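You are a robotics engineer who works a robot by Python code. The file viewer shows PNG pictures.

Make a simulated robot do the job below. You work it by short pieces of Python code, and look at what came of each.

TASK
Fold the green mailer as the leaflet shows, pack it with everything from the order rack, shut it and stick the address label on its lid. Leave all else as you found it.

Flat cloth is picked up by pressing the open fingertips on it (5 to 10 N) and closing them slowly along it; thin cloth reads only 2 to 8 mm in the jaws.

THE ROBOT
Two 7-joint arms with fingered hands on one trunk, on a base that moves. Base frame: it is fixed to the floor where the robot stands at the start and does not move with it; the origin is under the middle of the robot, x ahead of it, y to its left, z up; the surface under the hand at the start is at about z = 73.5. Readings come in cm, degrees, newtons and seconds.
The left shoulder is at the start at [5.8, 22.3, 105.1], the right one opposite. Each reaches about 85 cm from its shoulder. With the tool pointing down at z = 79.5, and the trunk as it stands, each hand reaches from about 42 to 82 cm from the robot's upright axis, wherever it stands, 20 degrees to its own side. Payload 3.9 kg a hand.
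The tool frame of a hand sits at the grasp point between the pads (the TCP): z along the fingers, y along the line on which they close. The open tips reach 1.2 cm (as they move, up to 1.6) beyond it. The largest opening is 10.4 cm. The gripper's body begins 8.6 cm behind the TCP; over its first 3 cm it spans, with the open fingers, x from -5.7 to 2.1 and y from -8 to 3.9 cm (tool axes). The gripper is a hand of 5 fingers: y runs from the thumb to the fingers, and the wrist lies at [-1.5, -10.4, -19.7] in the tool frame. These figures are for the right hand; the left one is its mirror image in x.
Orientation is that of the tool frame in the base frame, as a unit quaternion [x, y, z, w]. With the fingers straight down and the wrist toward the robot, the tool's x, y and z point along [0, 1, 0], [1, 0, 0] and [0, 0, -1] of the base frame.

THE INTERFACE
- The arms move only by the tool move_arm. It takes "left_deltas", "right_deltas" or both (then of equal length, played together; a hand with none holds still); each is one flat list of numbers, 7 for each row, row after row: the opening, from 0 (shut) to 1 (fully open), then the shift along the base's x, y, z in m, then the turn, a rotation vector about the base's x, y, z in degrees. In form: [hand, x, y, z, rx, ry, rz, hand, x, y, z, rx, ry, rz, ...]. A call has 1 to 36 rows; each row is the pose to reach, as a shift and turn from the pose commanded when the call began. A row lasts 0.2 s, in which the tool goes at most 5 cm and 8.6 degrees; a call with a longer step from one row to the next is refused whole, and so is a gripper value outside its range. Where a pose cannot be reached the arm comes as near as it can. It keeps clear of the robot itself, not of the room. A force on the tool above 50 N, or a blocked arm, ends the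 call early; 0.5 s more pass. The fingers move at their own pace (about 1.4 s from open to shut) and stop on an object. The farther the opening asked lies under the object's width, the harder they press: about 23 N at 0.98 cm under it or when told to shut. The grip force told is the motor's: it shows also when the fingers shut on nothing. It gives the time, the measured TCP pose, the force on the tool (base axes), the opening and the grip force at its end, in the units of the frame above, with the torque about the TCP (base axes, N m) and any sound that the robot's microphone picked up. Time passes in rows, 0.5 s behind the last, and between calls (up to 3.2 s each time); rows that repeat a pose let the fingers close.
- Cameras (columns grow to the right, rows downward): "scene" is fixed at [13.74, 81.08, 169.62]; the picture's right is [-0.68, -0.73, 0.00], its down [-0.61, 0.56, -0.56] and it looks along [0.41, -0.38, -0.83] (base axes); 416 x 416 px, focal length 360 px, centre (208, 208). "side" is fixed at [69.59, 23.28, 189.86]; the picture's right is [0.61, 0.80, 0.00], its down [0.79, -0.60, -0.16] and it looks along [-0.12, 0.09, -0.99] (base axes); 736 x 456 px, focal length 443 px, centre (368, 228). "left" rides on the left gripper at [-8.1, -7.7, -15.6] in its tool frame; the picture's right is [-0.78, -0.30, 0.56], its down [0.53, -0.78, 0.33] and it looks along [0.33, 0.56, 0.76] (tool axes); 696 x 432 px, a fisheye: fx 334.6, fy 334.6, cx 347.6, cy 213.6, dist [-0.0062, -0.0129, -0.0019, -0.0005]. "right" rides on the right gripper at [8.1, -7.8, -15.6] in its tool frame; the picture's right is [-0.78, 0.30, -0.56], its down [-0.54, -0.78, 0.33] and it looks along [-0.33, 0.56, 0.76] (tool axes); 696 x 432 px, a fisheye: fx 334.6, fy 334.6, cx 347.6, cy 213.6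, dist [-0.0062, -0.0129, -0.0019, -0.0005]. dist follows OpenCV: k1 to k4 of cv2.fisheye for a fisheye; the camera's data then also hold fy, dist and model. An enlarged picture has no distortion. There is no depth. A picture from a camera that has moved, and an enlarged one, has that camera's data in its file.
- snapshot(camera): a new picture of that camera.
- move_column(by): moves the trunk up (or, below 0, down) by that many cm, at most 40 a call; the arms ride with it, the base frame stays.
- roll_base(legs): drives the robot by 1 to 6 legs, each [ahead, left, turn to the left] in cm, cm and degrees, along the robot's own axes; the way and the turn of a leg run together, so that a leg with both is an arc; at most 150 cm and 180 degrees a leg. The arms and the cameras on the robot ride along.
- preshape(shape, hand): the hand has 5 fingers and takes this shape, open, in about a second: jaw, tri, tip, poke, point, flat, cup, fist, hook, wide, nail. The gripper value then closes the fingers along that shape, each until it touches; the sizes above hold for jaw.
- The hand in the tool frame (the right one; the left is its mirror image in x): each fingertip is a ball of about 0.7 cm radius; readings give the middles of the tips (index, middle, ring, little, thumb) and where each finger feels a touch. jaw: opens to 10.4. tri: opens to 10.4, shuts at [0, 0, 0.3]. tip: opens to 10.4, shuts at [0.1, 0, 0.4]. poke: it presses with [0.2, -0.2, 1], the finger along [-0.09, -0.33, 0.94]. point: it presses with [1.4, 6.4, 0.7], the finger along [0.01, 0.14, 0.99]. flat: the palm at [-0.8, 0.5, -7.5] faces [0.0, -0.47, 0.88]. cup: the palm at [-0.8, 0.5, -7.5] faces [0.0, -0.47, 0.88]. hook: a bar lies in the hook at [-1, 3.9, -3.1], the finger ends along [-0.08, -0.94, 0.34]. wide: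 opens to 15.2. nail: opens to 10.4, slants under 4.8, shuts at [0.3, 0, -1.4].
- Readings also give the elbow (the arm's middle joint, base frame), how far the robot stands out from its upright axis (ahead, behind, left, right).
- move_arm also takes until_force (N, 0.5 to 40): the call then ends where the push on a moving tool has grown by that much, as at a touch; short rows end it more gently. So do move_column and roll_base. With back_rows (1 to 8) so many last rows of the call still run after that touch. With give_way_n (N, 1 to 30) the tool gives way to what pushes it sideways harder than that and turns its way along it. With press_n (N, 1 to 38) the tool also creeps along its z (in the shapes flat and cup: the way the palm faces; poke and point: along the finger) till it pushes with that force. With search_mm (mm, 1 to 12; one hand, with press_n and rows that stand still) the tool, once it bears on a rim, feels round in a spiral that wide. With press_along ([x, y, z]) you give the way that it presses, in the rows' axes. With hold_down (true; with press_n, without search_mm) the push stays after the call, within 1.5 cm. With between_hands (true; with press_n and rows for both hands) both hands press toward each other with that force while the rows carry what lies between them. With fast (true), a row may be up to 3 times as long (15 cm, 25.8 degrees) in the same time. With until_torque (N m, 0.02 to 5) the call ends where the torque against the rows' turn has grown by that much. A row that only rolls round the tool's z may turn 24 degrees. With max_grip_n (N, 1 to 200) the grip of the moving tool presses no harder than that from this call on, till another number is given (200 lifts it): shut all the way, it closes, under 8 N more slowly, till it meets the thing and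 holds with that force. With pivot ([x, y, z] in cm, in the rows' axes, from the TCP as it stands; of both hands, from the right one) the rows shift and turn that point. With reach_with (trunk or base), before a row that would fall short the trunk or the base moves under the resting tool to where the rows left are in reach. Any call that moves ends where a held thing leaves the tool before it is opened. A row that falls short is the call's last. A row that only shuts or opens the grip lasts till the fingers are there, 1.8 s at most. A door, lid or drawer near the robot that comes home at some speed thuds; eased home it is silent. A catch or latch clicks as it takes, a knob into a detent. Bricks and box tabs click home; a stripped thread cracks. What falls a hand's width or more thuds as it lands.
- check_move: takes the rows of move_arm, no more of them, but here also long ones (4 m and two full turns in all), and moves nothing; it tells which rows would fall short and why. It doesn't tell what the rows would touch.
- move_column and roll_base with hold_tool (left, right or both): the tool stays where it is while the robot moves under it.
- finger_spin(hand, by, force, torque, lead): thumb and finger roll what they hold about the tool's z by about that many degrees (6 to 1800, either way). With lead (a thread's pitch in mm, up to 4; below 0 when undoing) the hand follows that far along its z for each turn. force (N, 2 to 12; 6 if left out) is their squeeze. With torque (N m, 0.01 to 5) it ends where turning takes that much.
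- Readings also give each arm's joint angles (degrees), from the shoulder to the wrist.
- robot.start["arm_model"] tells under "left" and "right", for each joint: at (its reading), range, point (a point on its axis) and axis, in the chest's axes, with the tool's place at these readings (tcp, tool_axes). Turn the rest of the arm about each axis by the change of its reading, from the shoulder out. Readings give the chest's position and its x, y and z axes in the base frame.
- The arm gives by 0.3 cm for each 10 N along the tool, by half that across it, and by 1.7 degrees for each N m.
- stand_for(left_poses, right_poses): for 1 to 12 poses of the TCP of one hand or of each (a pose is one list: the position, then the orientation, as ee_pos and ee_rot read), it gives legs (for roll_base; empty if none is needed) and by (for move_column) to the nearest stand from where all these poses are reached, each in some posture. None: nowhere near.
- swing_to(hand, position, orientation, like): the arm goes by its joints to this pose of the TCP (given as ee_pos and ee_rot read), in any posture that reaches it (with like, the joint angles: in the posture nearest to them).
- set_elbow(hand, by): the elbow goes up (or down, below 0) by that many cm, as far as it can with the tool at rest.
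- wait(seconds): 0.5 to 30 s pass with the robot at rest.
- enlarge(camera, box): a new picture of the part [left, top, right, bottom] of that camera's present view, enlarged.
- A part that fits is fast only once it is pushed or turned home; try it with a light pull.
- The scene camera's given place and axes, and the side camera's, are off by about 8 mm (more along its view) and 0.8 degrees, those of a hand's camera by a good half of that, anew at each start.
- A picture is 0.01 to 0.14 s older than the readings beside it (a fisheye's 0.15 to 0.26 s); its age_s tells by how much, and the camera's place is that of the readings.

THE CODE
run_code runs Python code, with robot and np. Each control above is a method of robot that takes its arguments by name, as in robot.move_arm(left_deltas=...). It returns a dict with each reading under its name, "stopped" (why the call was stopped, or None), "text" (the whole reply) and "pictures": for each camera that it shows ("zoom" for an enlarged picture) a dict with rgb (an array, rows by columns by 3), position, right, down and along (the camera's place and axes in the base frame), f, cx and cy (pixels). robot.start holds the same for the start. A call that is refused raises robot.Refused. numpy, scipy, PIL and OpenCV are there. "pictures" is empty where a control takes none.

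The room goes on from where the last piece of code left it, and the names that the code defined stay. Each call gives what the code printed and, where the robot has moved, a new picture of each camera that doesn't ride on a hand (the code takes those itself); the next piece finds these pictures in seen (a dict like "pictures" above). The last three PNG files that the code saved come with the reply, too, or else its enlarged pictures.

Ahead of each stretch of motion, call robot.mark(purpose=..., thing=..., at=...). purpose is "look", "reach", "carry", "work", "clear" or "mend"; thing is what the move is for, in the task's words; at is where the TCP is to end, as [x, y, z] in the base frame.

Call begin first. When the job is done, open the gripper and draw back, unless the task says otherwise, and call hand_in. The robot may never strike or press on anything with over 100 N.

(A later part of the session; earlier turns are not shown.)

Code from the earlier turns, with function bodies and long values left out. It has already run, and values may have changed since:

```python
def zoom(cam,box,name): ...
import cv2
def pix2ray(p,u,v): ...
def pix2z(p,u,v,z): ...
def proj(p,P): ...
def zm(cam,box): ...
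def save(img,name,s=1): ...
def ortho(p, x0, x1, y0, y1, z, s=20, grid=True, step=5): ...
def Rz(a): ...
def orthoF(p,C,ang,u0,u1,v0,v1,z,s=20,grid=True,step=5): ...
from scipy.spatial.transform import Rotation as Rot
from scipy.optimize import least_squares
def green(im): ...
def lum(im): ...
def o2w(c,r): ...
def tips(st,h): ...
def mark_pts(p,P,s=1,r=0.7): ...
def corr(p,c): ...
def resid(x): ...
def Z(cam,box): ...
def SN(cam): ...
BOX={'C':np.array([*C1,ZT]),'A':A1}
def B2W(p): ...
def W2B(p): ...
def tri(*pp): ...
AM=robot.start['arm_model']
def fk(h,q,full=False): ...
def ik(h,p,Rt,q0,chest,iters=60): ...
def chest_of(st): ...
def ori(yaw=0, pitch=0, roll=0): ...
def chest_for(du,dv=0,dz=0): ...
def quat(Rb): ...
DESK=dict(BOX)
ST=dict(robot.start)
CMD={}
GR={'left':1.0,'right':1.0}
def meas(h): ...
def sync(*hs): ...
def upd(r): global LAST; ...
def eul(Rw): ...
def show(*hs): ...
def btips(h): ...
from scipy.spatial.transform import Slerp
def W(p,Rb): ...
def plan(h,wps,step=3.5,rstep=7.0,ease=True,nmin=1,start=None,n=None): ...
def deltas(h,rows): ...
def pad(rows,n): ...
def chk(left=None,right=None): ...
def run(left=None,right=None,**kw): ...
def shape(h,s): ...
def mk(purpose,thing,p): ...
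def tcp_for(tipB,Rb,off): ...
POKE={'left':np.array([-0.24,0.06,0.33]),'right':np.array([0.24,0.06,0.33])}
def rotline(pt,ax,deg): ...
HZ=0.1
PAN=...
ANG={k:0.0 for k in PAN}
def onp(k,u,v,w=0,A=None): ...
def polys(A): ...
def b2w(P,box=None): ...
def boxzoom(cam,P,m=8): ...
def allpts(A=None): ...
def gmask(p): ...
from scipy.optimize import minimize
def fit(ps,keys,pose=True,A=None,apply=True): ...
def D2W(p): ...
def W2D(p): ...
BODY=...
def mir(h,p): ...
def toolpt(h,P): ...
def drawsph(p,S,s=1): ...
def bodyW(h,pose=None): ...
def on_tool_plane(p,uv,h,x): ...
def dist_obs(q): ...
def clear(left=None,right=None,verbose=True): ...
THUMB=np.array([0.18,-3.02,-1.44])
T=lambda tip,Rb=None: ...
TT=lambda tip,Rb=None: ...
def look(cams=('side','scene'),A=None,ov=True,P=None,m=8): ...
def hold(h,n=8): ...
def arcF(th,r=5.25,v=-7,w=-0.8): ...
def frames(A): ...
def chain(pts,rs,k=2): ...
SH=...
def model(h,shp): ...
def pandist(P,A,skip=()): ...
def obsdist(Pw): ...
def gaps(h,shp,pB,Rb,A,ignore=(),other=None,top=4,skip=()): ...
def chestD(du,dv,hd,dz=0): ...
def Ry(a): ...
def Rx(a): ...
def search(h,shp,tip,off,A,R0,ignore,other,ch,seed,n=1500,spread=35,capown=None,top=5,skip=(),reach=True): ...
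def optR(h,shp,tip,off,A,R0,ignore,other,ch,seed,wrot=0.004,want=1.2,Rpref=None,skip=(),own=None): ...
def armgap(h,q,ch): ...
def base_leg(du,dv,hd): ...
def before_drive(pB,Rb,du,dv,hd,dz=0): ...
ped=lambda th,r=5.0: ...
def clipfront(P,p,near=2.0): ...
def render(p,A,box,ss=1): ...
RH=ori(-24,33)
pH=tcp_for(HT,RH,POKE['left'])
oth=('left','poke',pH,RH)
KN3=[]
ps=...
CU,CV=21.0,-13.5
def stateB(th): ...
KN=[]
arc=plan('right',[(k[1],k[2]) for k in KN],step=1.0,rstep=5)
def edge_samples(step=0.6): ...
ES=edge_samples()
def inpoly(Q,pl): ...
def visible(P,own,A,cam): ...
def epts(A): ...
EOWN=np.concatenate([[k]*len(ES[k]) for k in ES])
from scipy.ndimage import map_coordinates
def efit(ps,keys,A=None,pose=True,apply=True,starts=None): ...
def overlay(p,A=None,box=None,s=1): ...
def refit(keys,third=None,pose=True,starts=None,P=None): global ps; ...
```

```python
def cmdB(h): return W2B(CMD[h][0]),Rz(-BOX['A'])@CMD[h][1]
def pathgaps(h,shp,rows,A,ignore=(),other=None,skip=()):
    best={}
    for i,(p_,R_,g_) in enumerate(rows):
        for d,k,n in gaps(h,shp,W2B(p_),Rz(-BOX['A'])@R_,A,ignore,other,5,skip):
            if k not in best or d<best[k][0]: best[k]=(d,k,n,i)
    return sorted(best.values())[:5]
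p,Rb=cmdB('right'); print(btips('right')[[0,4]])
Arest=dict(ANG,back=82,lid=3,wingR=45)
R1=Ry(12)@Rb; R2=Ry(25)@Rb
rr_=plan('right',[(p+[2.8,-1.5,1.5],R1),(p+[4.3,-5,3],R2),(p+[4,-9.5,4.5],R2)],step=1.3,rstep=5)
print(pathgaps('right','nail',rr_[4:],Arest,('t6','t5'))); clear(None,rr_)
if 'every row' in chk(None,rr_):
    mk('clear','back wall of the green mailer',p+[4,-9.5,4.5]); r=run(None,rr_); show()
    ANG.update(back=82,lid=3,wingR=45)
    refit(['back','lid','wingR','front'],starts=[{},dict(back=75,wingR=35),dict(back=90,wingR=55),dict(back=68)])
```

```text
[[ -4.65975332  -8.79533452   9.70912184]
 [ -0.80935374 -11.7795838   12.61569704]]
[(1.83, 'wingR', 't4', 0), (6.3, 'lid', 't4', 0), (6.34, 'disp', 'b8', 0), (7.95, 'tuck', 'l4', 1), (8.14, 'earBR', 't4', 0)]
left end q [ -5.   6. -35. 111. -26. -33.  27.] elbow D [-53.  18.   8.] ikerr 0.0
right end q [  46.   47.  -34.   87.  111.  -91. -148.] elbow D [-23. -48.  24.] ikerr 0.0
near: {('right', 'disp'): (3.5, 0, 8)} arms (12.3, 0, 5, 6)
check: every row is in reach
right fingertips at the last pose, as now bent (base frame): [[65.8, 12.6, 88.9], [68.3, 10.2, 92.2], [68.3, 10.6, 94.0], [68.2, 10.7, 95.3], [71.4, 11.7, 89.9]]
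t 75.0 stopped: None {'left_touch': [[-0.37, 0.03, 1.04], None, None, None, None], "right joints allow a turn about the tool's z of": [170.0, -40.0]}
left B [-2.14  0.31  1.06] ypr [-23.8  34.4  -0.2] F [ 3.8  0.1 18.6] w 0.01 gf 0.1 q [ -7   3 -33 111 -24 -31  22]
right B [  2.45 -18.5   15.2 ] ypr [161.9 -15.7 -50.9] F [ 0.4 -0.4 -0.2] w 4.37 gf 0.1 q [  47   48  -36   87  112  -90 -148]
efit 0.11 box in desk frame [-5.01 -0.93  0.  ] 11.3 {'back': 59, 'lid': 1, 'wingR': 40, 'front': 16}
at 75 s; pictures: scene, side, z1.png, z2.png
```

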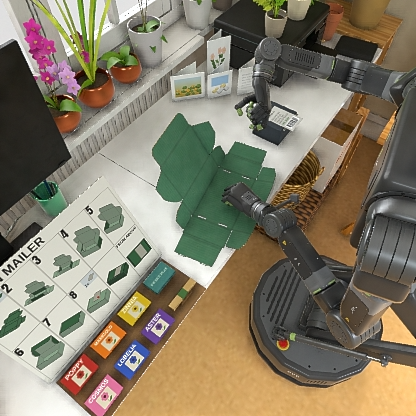

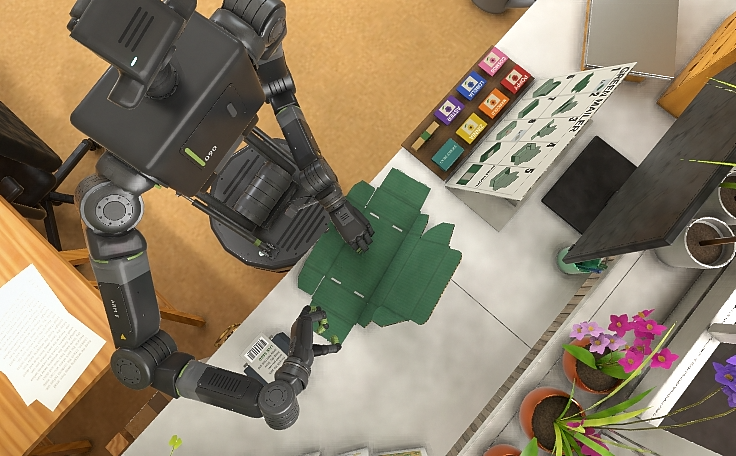

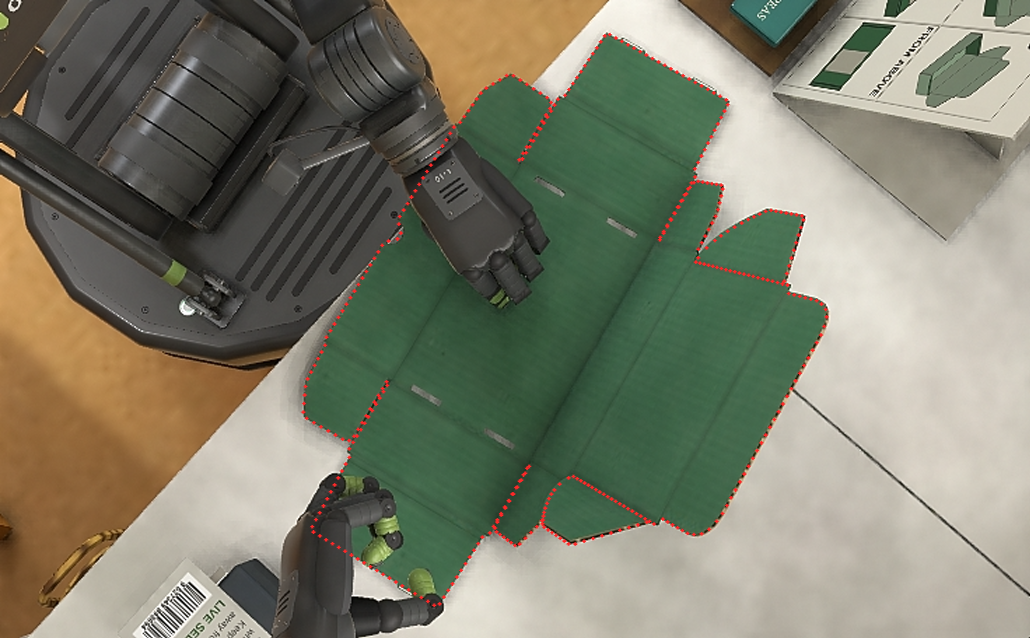

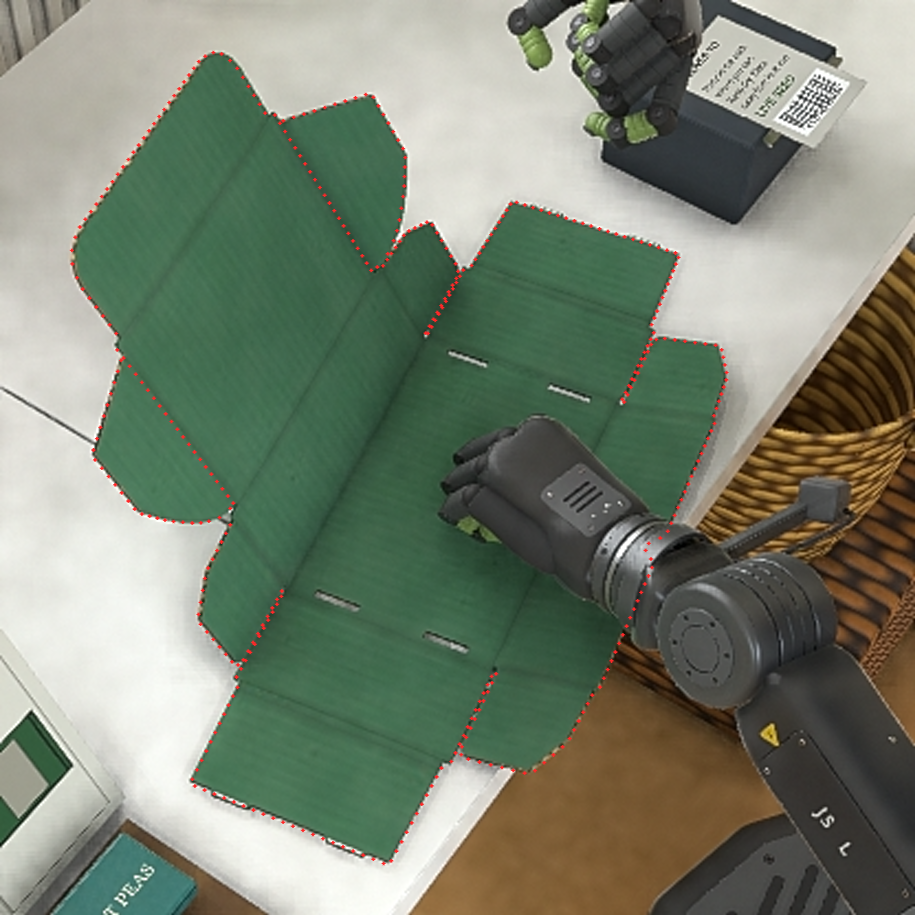

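```python
ch=chest_of(ST)
RH=ori(-8,36); HT=np.array([-4.7,-1.0,0.85]); pH=tcp_for(HT,RH,POKE['left']); oth=('left','poke',pH,RH)
def stateB(th): return dict(ANG,back=th,lid=1+2*(th>70),wingR=40)
for th in (135,140,145): print(th,gaps('left','poke',pH,RH,stateB(th),('i6','i5','i4'),top=3))
q,ep,er,pts=ik('left',*W(pH,RH),ST['left_joint angles'],ch); print(q.round(),ep,W2D(pts[3]).round())
Rb=Ry(25)@ori(85,45); q=[60,25,-40,60,90,-70,-60]; KN=[]; prev=59
for th in (59,75,92,110,126,141):
    A=stateB(th)
    Rb,pB,q=optR('right','poke',onp('lid',15.6,-8.2,-0.82,A),POKE['right'],A,Ry(-(th-prev)*0.6)@Rb,('i6','i5','i4'),oth,ch,q,want=0.8,wrot=0.005); prev=th; KN.append((th,pB,Rb)); print('      ',th,eul(Rz(BOX['A'])@Rb).round(),armgap('right',q,ch))
```

```text
135 [(0.32, 'front', 't2'), (1.57, 'desk', 't4'), (1.97, 'lid', 'm0')]
140 [(0.32, 'front', 't2'), (0.57, 'lid', 'm0'), (1.52, 'tuck', 'b6')]
145 [(-0.85, 'lid', 'm0'), (0.23, 'tuck', 'b5'), (0.32, 'front', 't2')]
[-23. -20. -26. 109. -59. -21.  32.] 0.0030089555896226903 [-60.   3.  12.]
   y [ 0.99  0.13 -0.07] z [-0.15  0.72 -0.68] rot 67.0 [(-0.35, 'wingR', 't6'), (0.34, 'lid', 'i3'), (2.63, 'earBR', 'l4')] [43, 31, -39, 78, 78, -51, 23] 0.0 elb [-22. -40.  19.]
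       59 [ 3. -6. 47.] [(6.1, 'disp'), (12.8, 'desk')]
   y [ 1.    0.01 -0.1 ] z [-0.06  0.86 -0.5 ] rot 19.0 [(-0.52, 'wingR', 't5'), (0.9, 'lid', 'm4'), (0.96, 'earBR', 'l4')] [33, 34, -34, 87, 81, -43, 31] 0.0 elb [-26. -43.  17.]
       75 [ -9. -11.  59.] [(4.4, 'disp'), (12.1, 'desk')]
   y [ 0.9   0.43 -0.03] z [-0.41  0.84 -0.36] rot 27.0 [(0.73, 'wingR', 't4'), (1.47, 'lid', 't4'), (1.95, 'earBR', 'l4')] [42, 28, -34, 63, 112, -67, -7] 0.0 elb [-22. -39.  18.]
       92 [21. -4. 69.] [(2.4, 'disp'), (10.0, 'desk')]
   y [0.89 0.43 0.1 ] z [-0.33  0.8  -0.49] rot 4.0 [(0.96, 'wingR', 't4'), (1.35, 'lid', 't4'), (1.82, 'earBR', 'l4')] [35, 33, -32, 77, 109, -60, -11] 0.0 elb [-25. -42.  17.]
       110 [36. 12. 60.] [(2.5, 'disp'), (11.1, 'desk')]
   y [0.87 0.45 0.21] z [-0.25  0.76 -0.59] rot 4.0 [(1.26, 'wingR', 't4'), (1.38, 'lid', 't4'), (1.85, 'earBR', 'l4')] [29, 36, -31, 86, 105, -55, -16] 0.0 elb [-27. -44.  16.]
       126 [43. 20. 51.] [(2.5, 'disp'), (11.1, 'desk')]
   y [0.83 0.48 0.28] z [-0.18  0.7  -0.69] rot 6.0 [(1.59, 'lid', 't4'), (1.64, 'wingR', 't4'), (2.02, 'earBR', 'l4')] [25, 38, -31, 93, 100, -50, -19] 0.0 elb [-29. -45.  16.]
       141 [45. 22. 42.] [(2.5, 'disp'), (11.1, 'desk')]
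at 75 s; pictures: none, as the robot has not moved
```

```python
RH=ori(-18,37); pH=tcp_for(HT,RH,POKE['left']); oth=('left','poke',pH,RH)
print(gaps('left','poke',pH,RH,stateB(140),('i6','i5','i4'),top=3),ik('left',*W(pH,RH),ST['left_joint angles'],ch)[0].round())
def search(h,shp,tip,off,A,R0,ignore,other,seed,n=1200,spread=30,top=4,skip=(),cap=1.0):
    rng=np.random.default_rng(1); c=[]; ch=chest_of(ST); sh=ch[1]@np.array(AM[h]['point'][1])+ch[0]
    for i in range(n):
        rv=rng.normal(size=3)*spread*rng.uniform(0.2,1); Rb=Rot.from_rotvec(rv,degrees=True).as_matrix()@R0; pB=tcp_for(tip,Rb,off)
        if np.linalg.norm(B2W(pB+Rb@mir(h,BODY[0][0]))-sh)>61: continue
        g=gaps(h,shp,pB,Rb,A,ignore,other,4,skip); m=min(d if k in PAN or k=='desk' else d-1.5 for d,k,_ in g); c.append((min(m,cap)-0.004*np.linalg.norm(rv),Rb,pB,g[:3]))
    c.sort(key=lambda a:-a[0]); out=[]
    for sc,Rb,pB,g in c[:40]:
        q,ep,er,pts=ik(h,*W(pB,Rb),seed,ch,40)
        if ep<0.3 and er<1 and armgap(h,q,ch)[0][0]>2:
            out.append(Rb); print('   ypr',eul(Rz(BOX['A'])@Rb).round(),g,q.round().astype(int).tolist(),armgap(h,q,ch)[0])
            if len(out)>=top: break
    return out
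for pan,uv in (('lid',(15.6,-8.5)),('lid',(18,-8.5)),('back',(12.2,-9.3))):
    A=stateB(59); print(pan,uv)
    search('right','poke',onp(pan,*uv,-0.82,A),POKE['right'],A,ori(45,20,50),('i6','i5'),oth,[45,30,-35,75,90,-55,0],spread=40)
```

```text
[(0.23, 'front', 't2'), (0.26, 'lid', 'l0'), (1.49, 'desk', 't4')] [-17.  -6. -30. 111. -40. -24.  25.]
lid (15.6, -8.5)
   ypr [26. -0. 68.] [(-0.12, 'wingR', 't4'), (0.62, 'lid', 'i4'), (3.21, 'back', 'i4')] [52, 19, -32, 38, 110, -74, -20] (2.2, 'disp')
   ypr [-35. -62.  53.] [(-0.05, 'wingR', 't4'), (1.14, 'lid', 'i4'), (1.92, 'earBR', 'l4')] [57, 19, -40, 38, 100, -78, 16] (6.2, 'disp')
   ypr [52. 25. 55.] [(-0.27, 'wingR', 't4'), (0.21, 'lid', 'i4'), (3.26, 'back', 'i4')] [51, 19, -31, 39, 111, -74, -37] (2.5, 'disp')
   ypr [55. 27. 53.] [(-0.29, 'wingR', 't4'), (0.14, 'lid', 'i4'), (3.26, 'back', 'i4')] [51, 19, -31, 40, 111, -74, -39] (2.5, 'disp')
lid (18, -8.5)
   ypr [48. 23. 62.] [(-0.19, 'wingR', 't4'), (0.35, 'lid', 'i4'), (3.42, 'tuck', 'i1')] [53, 18, -30, 38, 112, -74, -30] (3.5, 'disp')
   ypr [64. 39. 49.] [(-0.19, 'wingR', 't4'), (-0.12, 'lid', 'i3'), (2.92, 'tuck', 'i1')] [52, 18, -27, 38, 114, -75, -46] (2.8, 'disp')
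   ypr [64. 39. 47.] [(-0.22, 'lid', 'i3'), (-0.22, 'wingR', 't4'), (2.83, 'tuck', 'i1')] [51, 18, -27, 39, 114, -75, -48] (2.9, 'disp')
   ypr [60. 35. 51.] [(-0.24, 'wingR', 't4'), (-0.0, 'lid', 'i3'), (2.82, 'tuck', 'i1')] [52, 18, -28, 39, 113, -74, -43] (3.4, 'disp')
back (12.2, -9.3)
   ypr [40.  9. 51.] [(0.24, 'lid', 'i4'), (0.24, 'wingR', 'i4'), (0.41, 'back', 'i4')] [49, 22, -35, 48, 104, -71, -29] (2.7, 'disp')
   ypr [49. 15. 51.] [(0.21, 'lid', 'i4'), (0.21, 'wingR', 'i4'), (0.39, 'back', 'i4')] [52, 19, -35, 39, 107, -76, -38] (2.2, 'disp')
   ypr [48. 14. 49.] [(0.17, 'lid', 'i4'), (0.17, 'wingR', 'i4'), (0.36, 'back', 'i4')] [51, 20, -35, 42, 105, -74, -36] (2.7, 'disp')
   ypr [32.  4. 52.] [(0.14, 'wingR', 't4'), (0.31, 'lid', 'i4'), (0.46, 'back', 'i4')] [47, 24, -35, 53, 102, -67, -21] (2.6, 'disp')
at 75 s; pictures: none, as the robot has not moved
```

```python
Rb=ori(33,5,60); q=[50,20,-33,45,105,-70,-25]; KN=[]; prev=59
for th in (59,75,92,110,126,141):
    A=stateB(th)
    Rb,pB,q=optR('right','poke',onp('lid',15.0,-8.6,-0.82,A),POKE['right'],A,Ry(-(th-prev)*0.5)@Rb,('i6','i5','i4'),oth,ch,q,want=0.5,wrot=0.01); prev=th; KN.append((th,pB,Rb)); print('      ',th,eul(Rz(BOX['A'])@Rb).round(),armgap('right',q,ch))
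p,Rb=cmdB('right'); R0_=KN[0][2]; p0=KN[0][1]
mid=Slerp([0,1],Rot.from_matrix([Rb,R0_]))
rr_=plan('right',[([6,-20,15.5],mid(0.45).as_matrix()),(p0+[1.3,-9,2.5],mid(0.92).as_matrix()),(p0+[1.0,-4,0],R0_),(p0+[0.5,0,-0.3],R0_)],step=2,rstep=7.5)
print(len(rr_),pathgaps('right','poke',rr_,stateB(59),('i6','i5')))
pl,Rl=cmdB('left')
l=plan('left',[(pl+[-0.3,0,1.6],Rl),(pH+[0,0,1.2],RH),(pH+[0,0,0.15],RH)],step=0.8)
clear(l,rr_); chk(l,rr_)
```

```text
y [0.93 0.36 0.01] z [-0.33  0.87 -0.36] rot 11.0 [(-0.27, 'wingR', 't4'), (0.93, 'lid', 'i3'), (2.55, 'earBR', 'r4')] [46, 20, -29, 46, 109, -69, -16] 0.0 elb [-20. -35.  18.]
       59 [23.  2. 69.] [(0.4, 'disp'), (7.3, 'desk')]
   y [0.89 0.45 0.1 ] z [-0.38  0.84 -0.37] rot 6.0 [(0.43, 'wingR', 't4'), (1.56, 'lid', 'i3'), (2.5, 'disp', 'b0')] [45, 21, -28, 49, 111, -73, -21] 0.0 elb [-20. -35.  18.]
       75 [41. 16. 67.] [(0.6, 'disp'), (7.8, 'desk')]
   y [0.84 0.51 0.18] z [-0.37  0.79 -0.48] rot 5.0 [(0.81, 'wingR', 't4'), (1.91, 'lid', 't5'), (2.47, 'disp', 'b0')] [41, 25, -28, 61, 109, -72, -23] 0.0 elb [-22. -38.  17.]
       92 [49. 21. 59.] [(2.0, 'disp'), (9.7, 'desk')]
   y [0.8  0.54 0.26] z [-0.31  0.74 -0.59] rot 5.0 [(1.15, 'wingR', 't4'), (1.77, 'lid', 't4'), (2.5, 'disp', 'b0')] [35, 29, -27, 74, 105, -67, -25] 0.0 elb [-25. -40.  16.]
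       110 [53. 24. 50.] [(2.5, 'disp'), (11.0, 'desk')]
   y [0.76 0.56 0.34] z [-0.22  0.71 -0.67] rot 3.0 [(1.47, 'wingR', 't4'), (1.77, 'lid', 't4'), (2.5, 'disp', 'b0')] [29, 32, -25, 83, 103, -62, -29] 0.0 elb [-27. -42.  15.]
       126 [55. 27. 41.] [(2.5, 'disp'), (10.8, 'desk')]
   y [0.71 0.59 0.38] z [-0.14  0.65 -0.75] rot 5.0 [(1.86, 'wingR', 't4'), (1.91, 'lid', 't4'), (2.48, 'disp', 'b0')] [24, 34, -25, 90, 98, -58, -32] 0.0 elb [-29. -43.  15.]
       141 [55. 27. 33.] [(2.5, 'disp'), (10.5, 'desk')]
27 [(0.17, 'wingR', 't4', 26), (1.15, 'lid', 'i4', 26), (2.68, 'earBR', 't4', 26), (2.85, 'back', 't4', 26), (2.93, 'disp', 'b0', 26)]
left end q [-10.   3. -39. 112. -48. -34.  44.] elbow D [-56.  16.   8.] ikerr 0.0
right end q [ 48.  21. -33.  43. 114. -68. -19.] elbow D [-19. -35.  19.] ikerr 0.0
near: {('right', 'disp'): (0.6, 26, 13)} arms (20.0, 26, 8, 10)
check: every row is in reach
left fingertips at the last pose, as now bent (base frame): [[55.5, 27.1, 73.2], [52.2, 27.9, 77.0], [51.3, 29.4, 77.5], [50.7, 30.6, 78.0], [52.7, 26.4, 76.6]]
right fingertips at the last pose, as now bent (base frame): [[77.1, 27.0, 80.5], [77.1, 22.3, 80.7], [77.8, 21.1, 79.5], [78.5, 20.3, 78.8], [72.9, 22.9, 80.6]]
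at 75 s; pictures: scene, side
```

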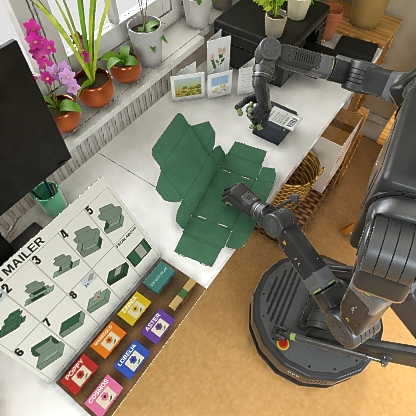

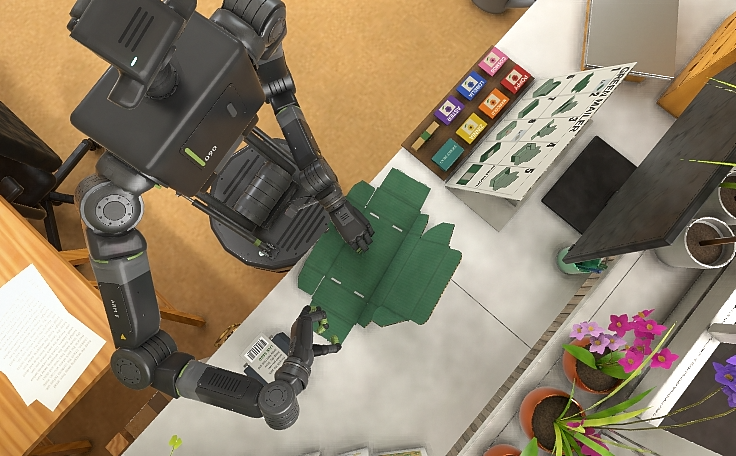

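```python
def optR(h,shp,tip,off,A,R0,ignore,other,ch,seed,wrot=0.004,want=1.2,skip=(),quiet=False):
    sh=ch[1]@np.array(AM[h]['point'][1])+ch[0]; q0=ik(h,*W(tcp_for(tip,R0,off),R0),seed,ch,40)[0]
    if q0[3]<15: q0=np.array(seed,float)
    def cost(rv):
        Rb=Rot.from_rotvec(rv,degrees=True).as_matrix()@R0; pB=tcp_for(tip,Rb,off)
        g=gaps(h,shp,pB,Rb,A,ignore,other,6,skip); c=sum(max(0,(want if k in PAN or k=='desk' else 2.5)-d)**2 for d,k,n in g)
        over=np.linalg.norm(B2W(pB+Rb@mir(h,BODY[0][0]))-sh)-59.5; c+=0.3*max(0,over)**2+(wrot*np.linalg.norm(rv))**2*10
        if over<3:
            q,ep,er,pts=ik(h,*W(pB,Rb),q0,ch,10); c+=0.15*max(0,3.5-armgap(h,q,ch)[0][0])**2+0.3*ep**2+0.01*er**2
        return c
    x=minimize(cost,np.zeros(3),method='Nelder-Mead',options=dict(initial_simplex=np.vstack([np.zeros(3),np.eye(3)*12]),xatol=0.7,fatol=3e-3)).x
    Rb=Rot.from_rotvec(x,degrees=True).as_matrix()@R0; pB=tcp_for(tip,Rb,off)
    q,ep,er,pts=ik(h,*W(pB,Rb),q0,ch,60)
    if not quiet: print('  ypr',eul(Rz(BOX['A'])@Rb).round(),'rot',np.linalg.norm(x).round(),gaps(h,shp,pB,Rb,A,ignore,other,3,skip),q.round().astype(int).tolist(),round(ep,1),armgap(h,q,ch)[0])
    return Rb,pB,q
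Rb=ori(20,-3,62); q=[50,20,-33,45,105,-70,-25]; KN=[]; prev=59
for th in (59,75,92,110,126,141):
    A=stateB(th)
    Rb,pB,q=optR('right','poke',onp('lid',15.8,-8.6,-0.82,A),POKE['right'],A,Ry(-(th-prev)*0.5)@Rb,('i6','i5','i4'),oth,ch,q,want=0.5,wrot=0.01); prev=th; KN.append((th,pB,Rb))
p,Rb=cmdB('right'); R0_=KN[0][2]; p0=KN[0][1]
mid=Slerp([0,1],Rot.from_matrix([Rb,R0_]))
rr_=plan('right',[([6,-20,16],mid(0.45).as_matrix()),(p0+[1.0,-9,3.5],mid(0.92).as_matrix()),(p0+[1.0,-4,0.5],R0_),(p0+[0.4,0,-0.1],R0_)],step=2,rstep=7.5)
print(len(rr_),pathgaps('right','poke',rr_,stateB(59),('i6','i5')))
clear(l,rr_); chk(l,rr_)
```

```text
ypr [ -0. -24.  67.] rot 10.0 [(-0.2, 'wingR', 't4'), (1.27, 'lid', 'i3'), (2.95, 'earBR', 'l4')] [51, 21, -33, 44, 106, -72, -6] 0.0 (3.1, 'disp')
  ypr [ 17. -10.  66.] rot 5.0 [(0.45, 'wingR', 't4'), (1.74, 'lid', 't5'), (2.92, 'earBR', 'l4')] [48, 23, -32, 52, 106, -73, -8] 0.0 (3.5, 'disp')
  ypr [33.  6. 62.] rot 1.0 [(0.77, 'wingR', 't4'), (1.74, 'lid', 't4'), (2.59, 'earBR', 'l4')] [40, 27, -30, 66, 106, -68, -10] 0.0 (3.5, 'disp')
  ypr [41. 15. 55.] rot 3.0 [(1.1, 'wingR', 't4'), (1.64, 'lid', 't4'), (2.38, 'earBR', 'l4')] [33, 31, -28, 79, 103, -63, -13] 0.0 (3.5, 'disp')
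  ypr [44. 19. 47.] rot 4.0 [(1.45, 'wingR', 't4'), (1.64, 'lid', 't4'), (2.35, 'earBR', 'l4')] [27, 34, -27, 88, 99, -58, -15] 0.0 (3.4, 'disp')
  ypr [42. 18. 42.] rot 6.0 [(1.93, 'lid', 't4'), (1.96, 'wingR', 't4'), (2.15, 'earBR', 'l4')] [23, 37, -27, 94, 94, -54, -14] 0.0 (3.4, 'disp')
28 [(0.1, 'wingR', 't4', 27), (1.17, 'lid', 'i4', 27), (3.34, 'earBR', 'l4', 27), (3.62, 'back', 'i4', 27), (3.77, 'desk', 'l2', 27)]
left end q [-10.   4. -39. 112. -49. -34.  44.] elbow D [-56.  17.   8.] ikerr 0.0
right end q [ 53.  21. -39.  41. 112. -70.  -8.] elbow D [-17. -35.  21.] ikerr 0.0
near: {('right', 'disp'): (3.2, 27, 13)} arms (21.2, 27, 8, 10)
check: every row is in reach
left fingertips at the last pose, as now bent (base frame): [[55.5, 27.1, 73.2], [52.2, 27.9, 77.0], [51.3, 29.4, 77.5], [50.7, 30.6, 78.0], [52.7, 26.4, 76.6]]
right fingertips at the last pose, as now bent (base frame): [[77.4, 27.3, 80.9], [77.6, 22.5, 81.7], [78.1, 21.3, 80.6], [78.7, 20.4, 79.8], [73.3, 23.1, 82.0]]
at 75 s; pictures: scene, side
```

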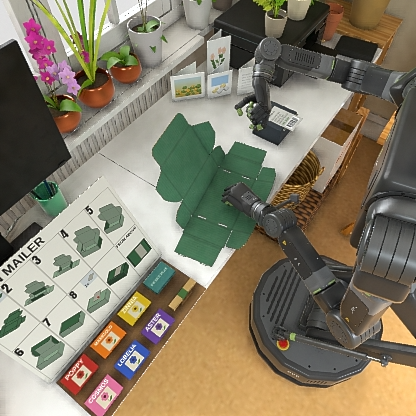

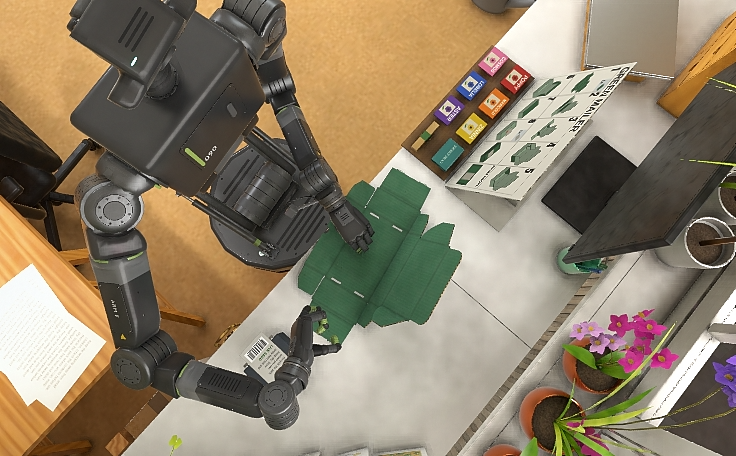

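```python
import re,json
def truecmd(h,Rw=None):
    t=robot.check_move(**{h+'_deltas':[float(GR[h]),0,0,0,0,0,0]})['text']
    m=re.search(h+r' fingertips at the last pose.*?: (\[\[.*?\]\])',t); tc=np.array(json.loads(m.group(1)))
    Rm=meas(h)[1] if Rw is None else Rw
    p=(tc-np.array(ST[h+'_fingertips'])@Rm.T).mean(0); CMD[h]=(p,Rm); return p-meas(h)[0]
def run(left=None,right=None,**kw):
    n=max(len(left or []),len(right or [])); R_={h:pad(r,n) for h,r in (('left',left),('right',right)) if r}
    nch=int(np.ceil(n/36)); ed=np.linspace(0,n,nch+1).round().astype(int)
    for a,b in zip(ed[:-1],ed[1:]):
        r=upd(robot.move_arm(**{h+'_deltas':deltas(h,rows[a:b]) for h,rows in R_.items()},**kw))
        for h,rows in R_.items():
            GR[h]=rows[b-1][2]; CMD[h]=rows[b-1][:2]
            same=np.degrees(Rot.from_matrix(meas(h)[1]@CMD[h][1].T).magnitude())<2.5
            if r['stopped'] or 'press_n' in kw or 'give_way_n' in kw or np.linalg.norm(meas(h)[0]-CMD[h][0])>0.6: truecmd(h,CMD[h][1] if same else None)
        if r['stopped']: break
    return r
print(truecmd('left',Rz(BOX['A'])@ori(-24,33)),truecmd('right',CMD['right'][1]))
pl=W2B(meas('left')[0]); Rl=cmdB('left')[1]
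l=plan('left',[(pl+[0,0,0.5],Rl),(pl+[-0.8,-0.3,1.6],Rl),(pH+[0,0,1.2],RH),(pH+[0,0,0.15],RH)],step=0.8)
rr_=plan('right',[([6,-20,16],mid(0.45).as_matrix()),(p0+[1.0,-9,3.5],mid(0.92).as_matrix()),(p0+[1.0,-4,0.5],R0_),(p0+[0.4,0,-0.1],R0_)],step=2,rstep=7.5)
rr_=[(a,b,1.0) for a,b,c in rr_]
chk(l,rr_)
```

```text
[-0.17535439 -0.03640154 -1.3819654 ] [ 0.06387224 -0.10724533 -0.06637581]
check: every row is in reach
left fingertips at the last pose, as now bent (base frame): [[55.5, 26.9, 74.5], [52.1, 27.8, 78.2], [51.3, 29.3, 78.7], [50.6, 30.5, 79.1], [52.7, 26.3, 77.8]]
right fingertips at the last pose, as now bent (base frame): [[77.5, 27.2, 80.9], [77.7, 22.5, 81.7], [78.3, 21.2, 80.6], [78.8, 20.3, 79.8], [73.5, 23.1, 82.0]]
at 75 s; pictures: scene, side
```

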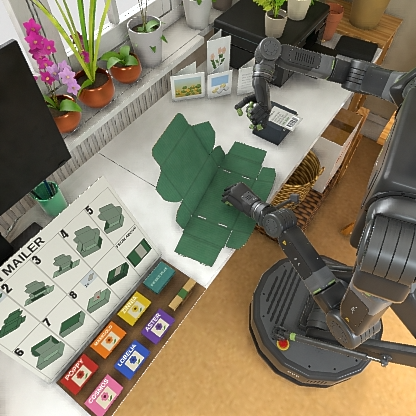

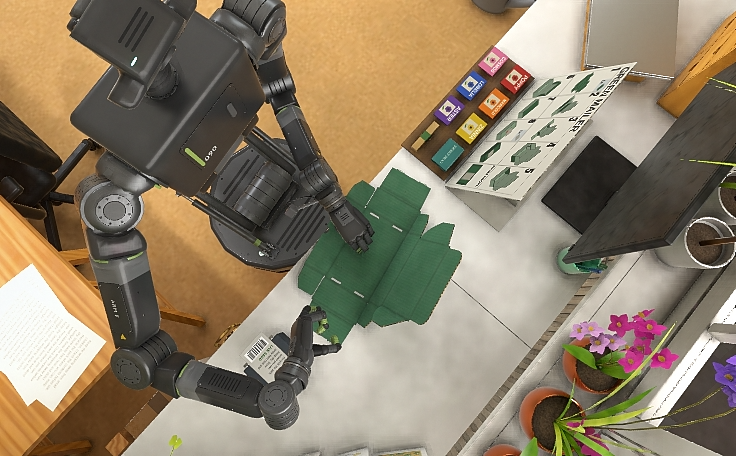

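```python
mk('reach','back wall of the green mailer',p0)
shape('right','poke')
l2=plan('left',[(pH+[0,0,-1.35],RH)],step=0.5,start=l[-1])
r=run(l+l2,rr_); show(); print(btips('left')[0],btips('right')[0])
refit(['back','lid','wingR','front'],third=('right',[160,60,520,400]))
```

```text
right poke [[0.16, 0.63, 0.49], [-0.89, -0.45, -4.3], [-2.5, -0.73, -5.15], [-3.81, -0.87, -5.63], [1.07, -0.06, -3.86]] 0.0
t 83.4 stopped: None {'left_touch': [[-0.17, 0.1, 0.78], None, None, None, [-0.13, -5.21, -4.61]], "left joints allow a turn about the tool's z of": [130.0, -10.0], "right joints allow a turn about the tool's z of": [80.0, -20.0]}
left B [-4.77 -0.79  0.82] ypr [-17.9  38.   -0.3] F [-0.8  1.7 17.8] w 0.01 gf 0.1 q [ -2  12 -50 111 -54 -42  60]
right B [12.55 -8.99  7.42] ypr [  1.  -23.1  66.9] F [ 0.3 -1.  -0.3] w 0.0 gf 0.1 q [ 56  25 -52  43 124 -66 -10]
[-4.53123349 -1.14656862  0.6298983 ] [12.28685246 -8.69632804  7.48786331]
efit 0.083 box in desk frame [-5.3  -0.96  0.  ] 11.2 {'back': 60, 'lid': 0, 'wingR': 43, 'front': 11}
at 83 s; pictures: scene, side, z1.png, z2.png, z3.png
```

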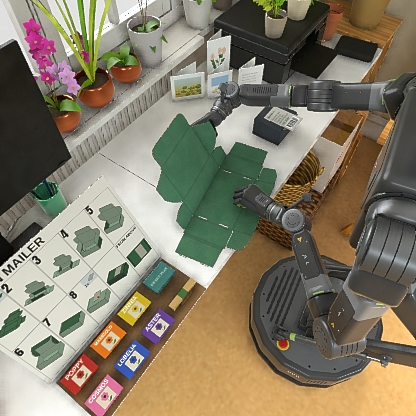

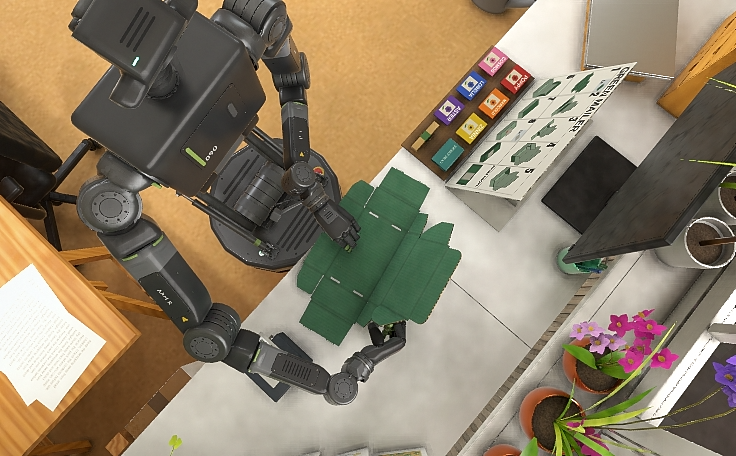

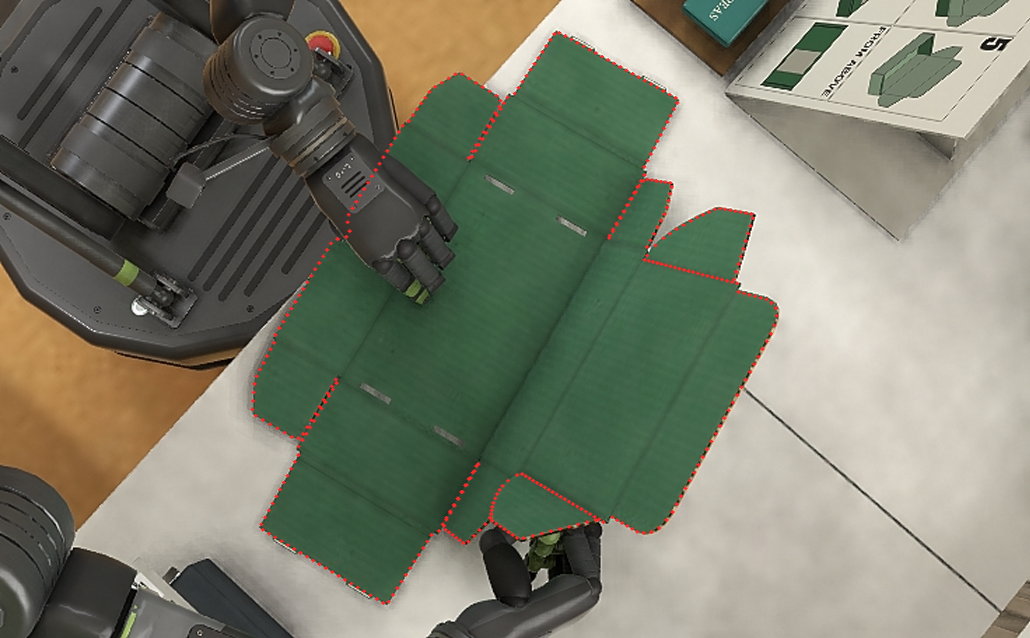

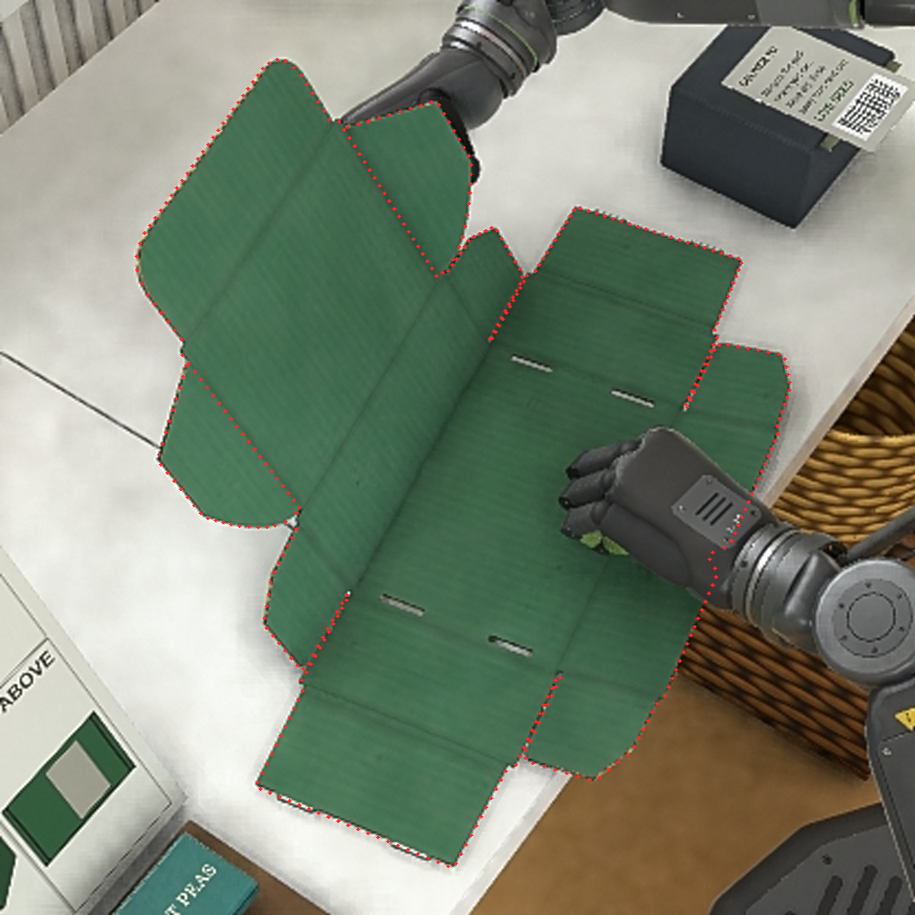

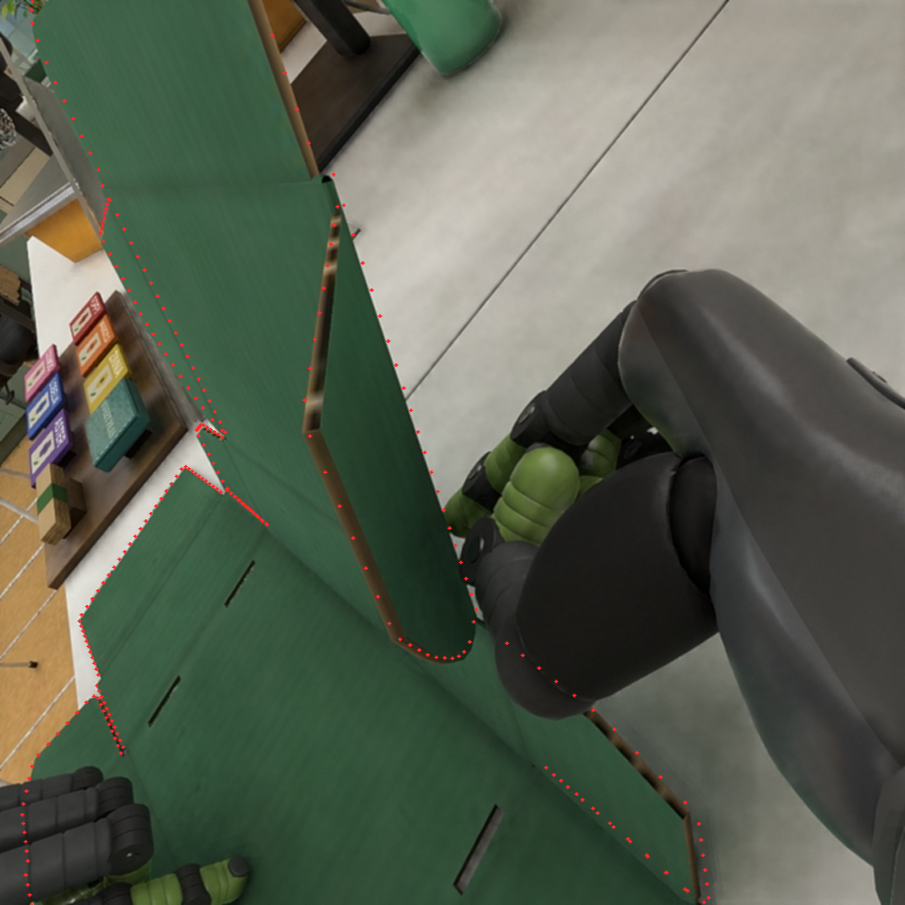

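```python
SH['poke']['t']=chain([(0.5,-3.7,-9.7),(0.6,-4.4,-5.2),(1.3,-2.3,-3.3),(0.68,-0.29,-4.08)],[1.45,1.15,0.85,0.7])
KN=[(th,tcp_for(onp('lid',15.8,-8.5,-0.82,stateB(th)),Rb,POKE['right']),Rb) for th,pB,Rb in KN]
mk('work','back wall of the green mailer',KN[-1][1])
arc=plan('right',[(k[1],k[2]) for k in KN[1:]],step=1.1,rstep=5); chk(None,arc)
r=run(None,pad(arc,len(arc)+3)); show(); print(btips('left')[0],btips('right')[0])
ANG.update(back=140,lid=2,wingR=40)
refit(['back','lid','front'],third=('right',[160,60,520,400]),starts=[{},dict(back=132)])
```

```text
check: every row is in reach
right fingertips at the last pose, as now bent (base frame): [[62.4, 21.5, 79.8], [65.2, 18.1, 82.5], [66.4, 16.9, 82.0], [67.4, 16.0, 81.5], [63.9, 19.0, 83.2]]
t 87.3 stopped: None {'left_mean force': [0.41, 1.34, 18.63], 'left_touch': [[-0.22, -0.08, 0.74], None, None, None, [-0.21, -5.17, -4.63]], 'right_mean force': [3.17, 0.35, 2.95], 'right_touch': [[0.06, -0.19, 0.69], None, None, None, None], "right joints allow a turn about the tool's z of": [10.0, -150.0]}
left B [-4.5  -0.82  0.95] ypr [-17.9  38.   -0.1] F [ 0.7  1.  18.4] w 0.01 gf 0.0 q [ -1  12 -50 111 -54 -43  61]
right B [ 0.29 -8.83  6.74] ypr [42.2 18.6 42. ] F [ 2.5 -1.1  2.5] w 0.0 gf 0.1 q [ 36  49 -52  96 112 -37 -18]
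[-4.2897979  -1.08930611  0.76600739] [ 0.25068193 -8.41400183  6.64007066]
efit 0.113 box in desk frame [-5.28 -0.96  0.  ] 11.1 {'back': 136, 'lid': 10, 'front': 12}
at 87 s; pictures: scene, side, z1.png, z2.png, z3.png
```

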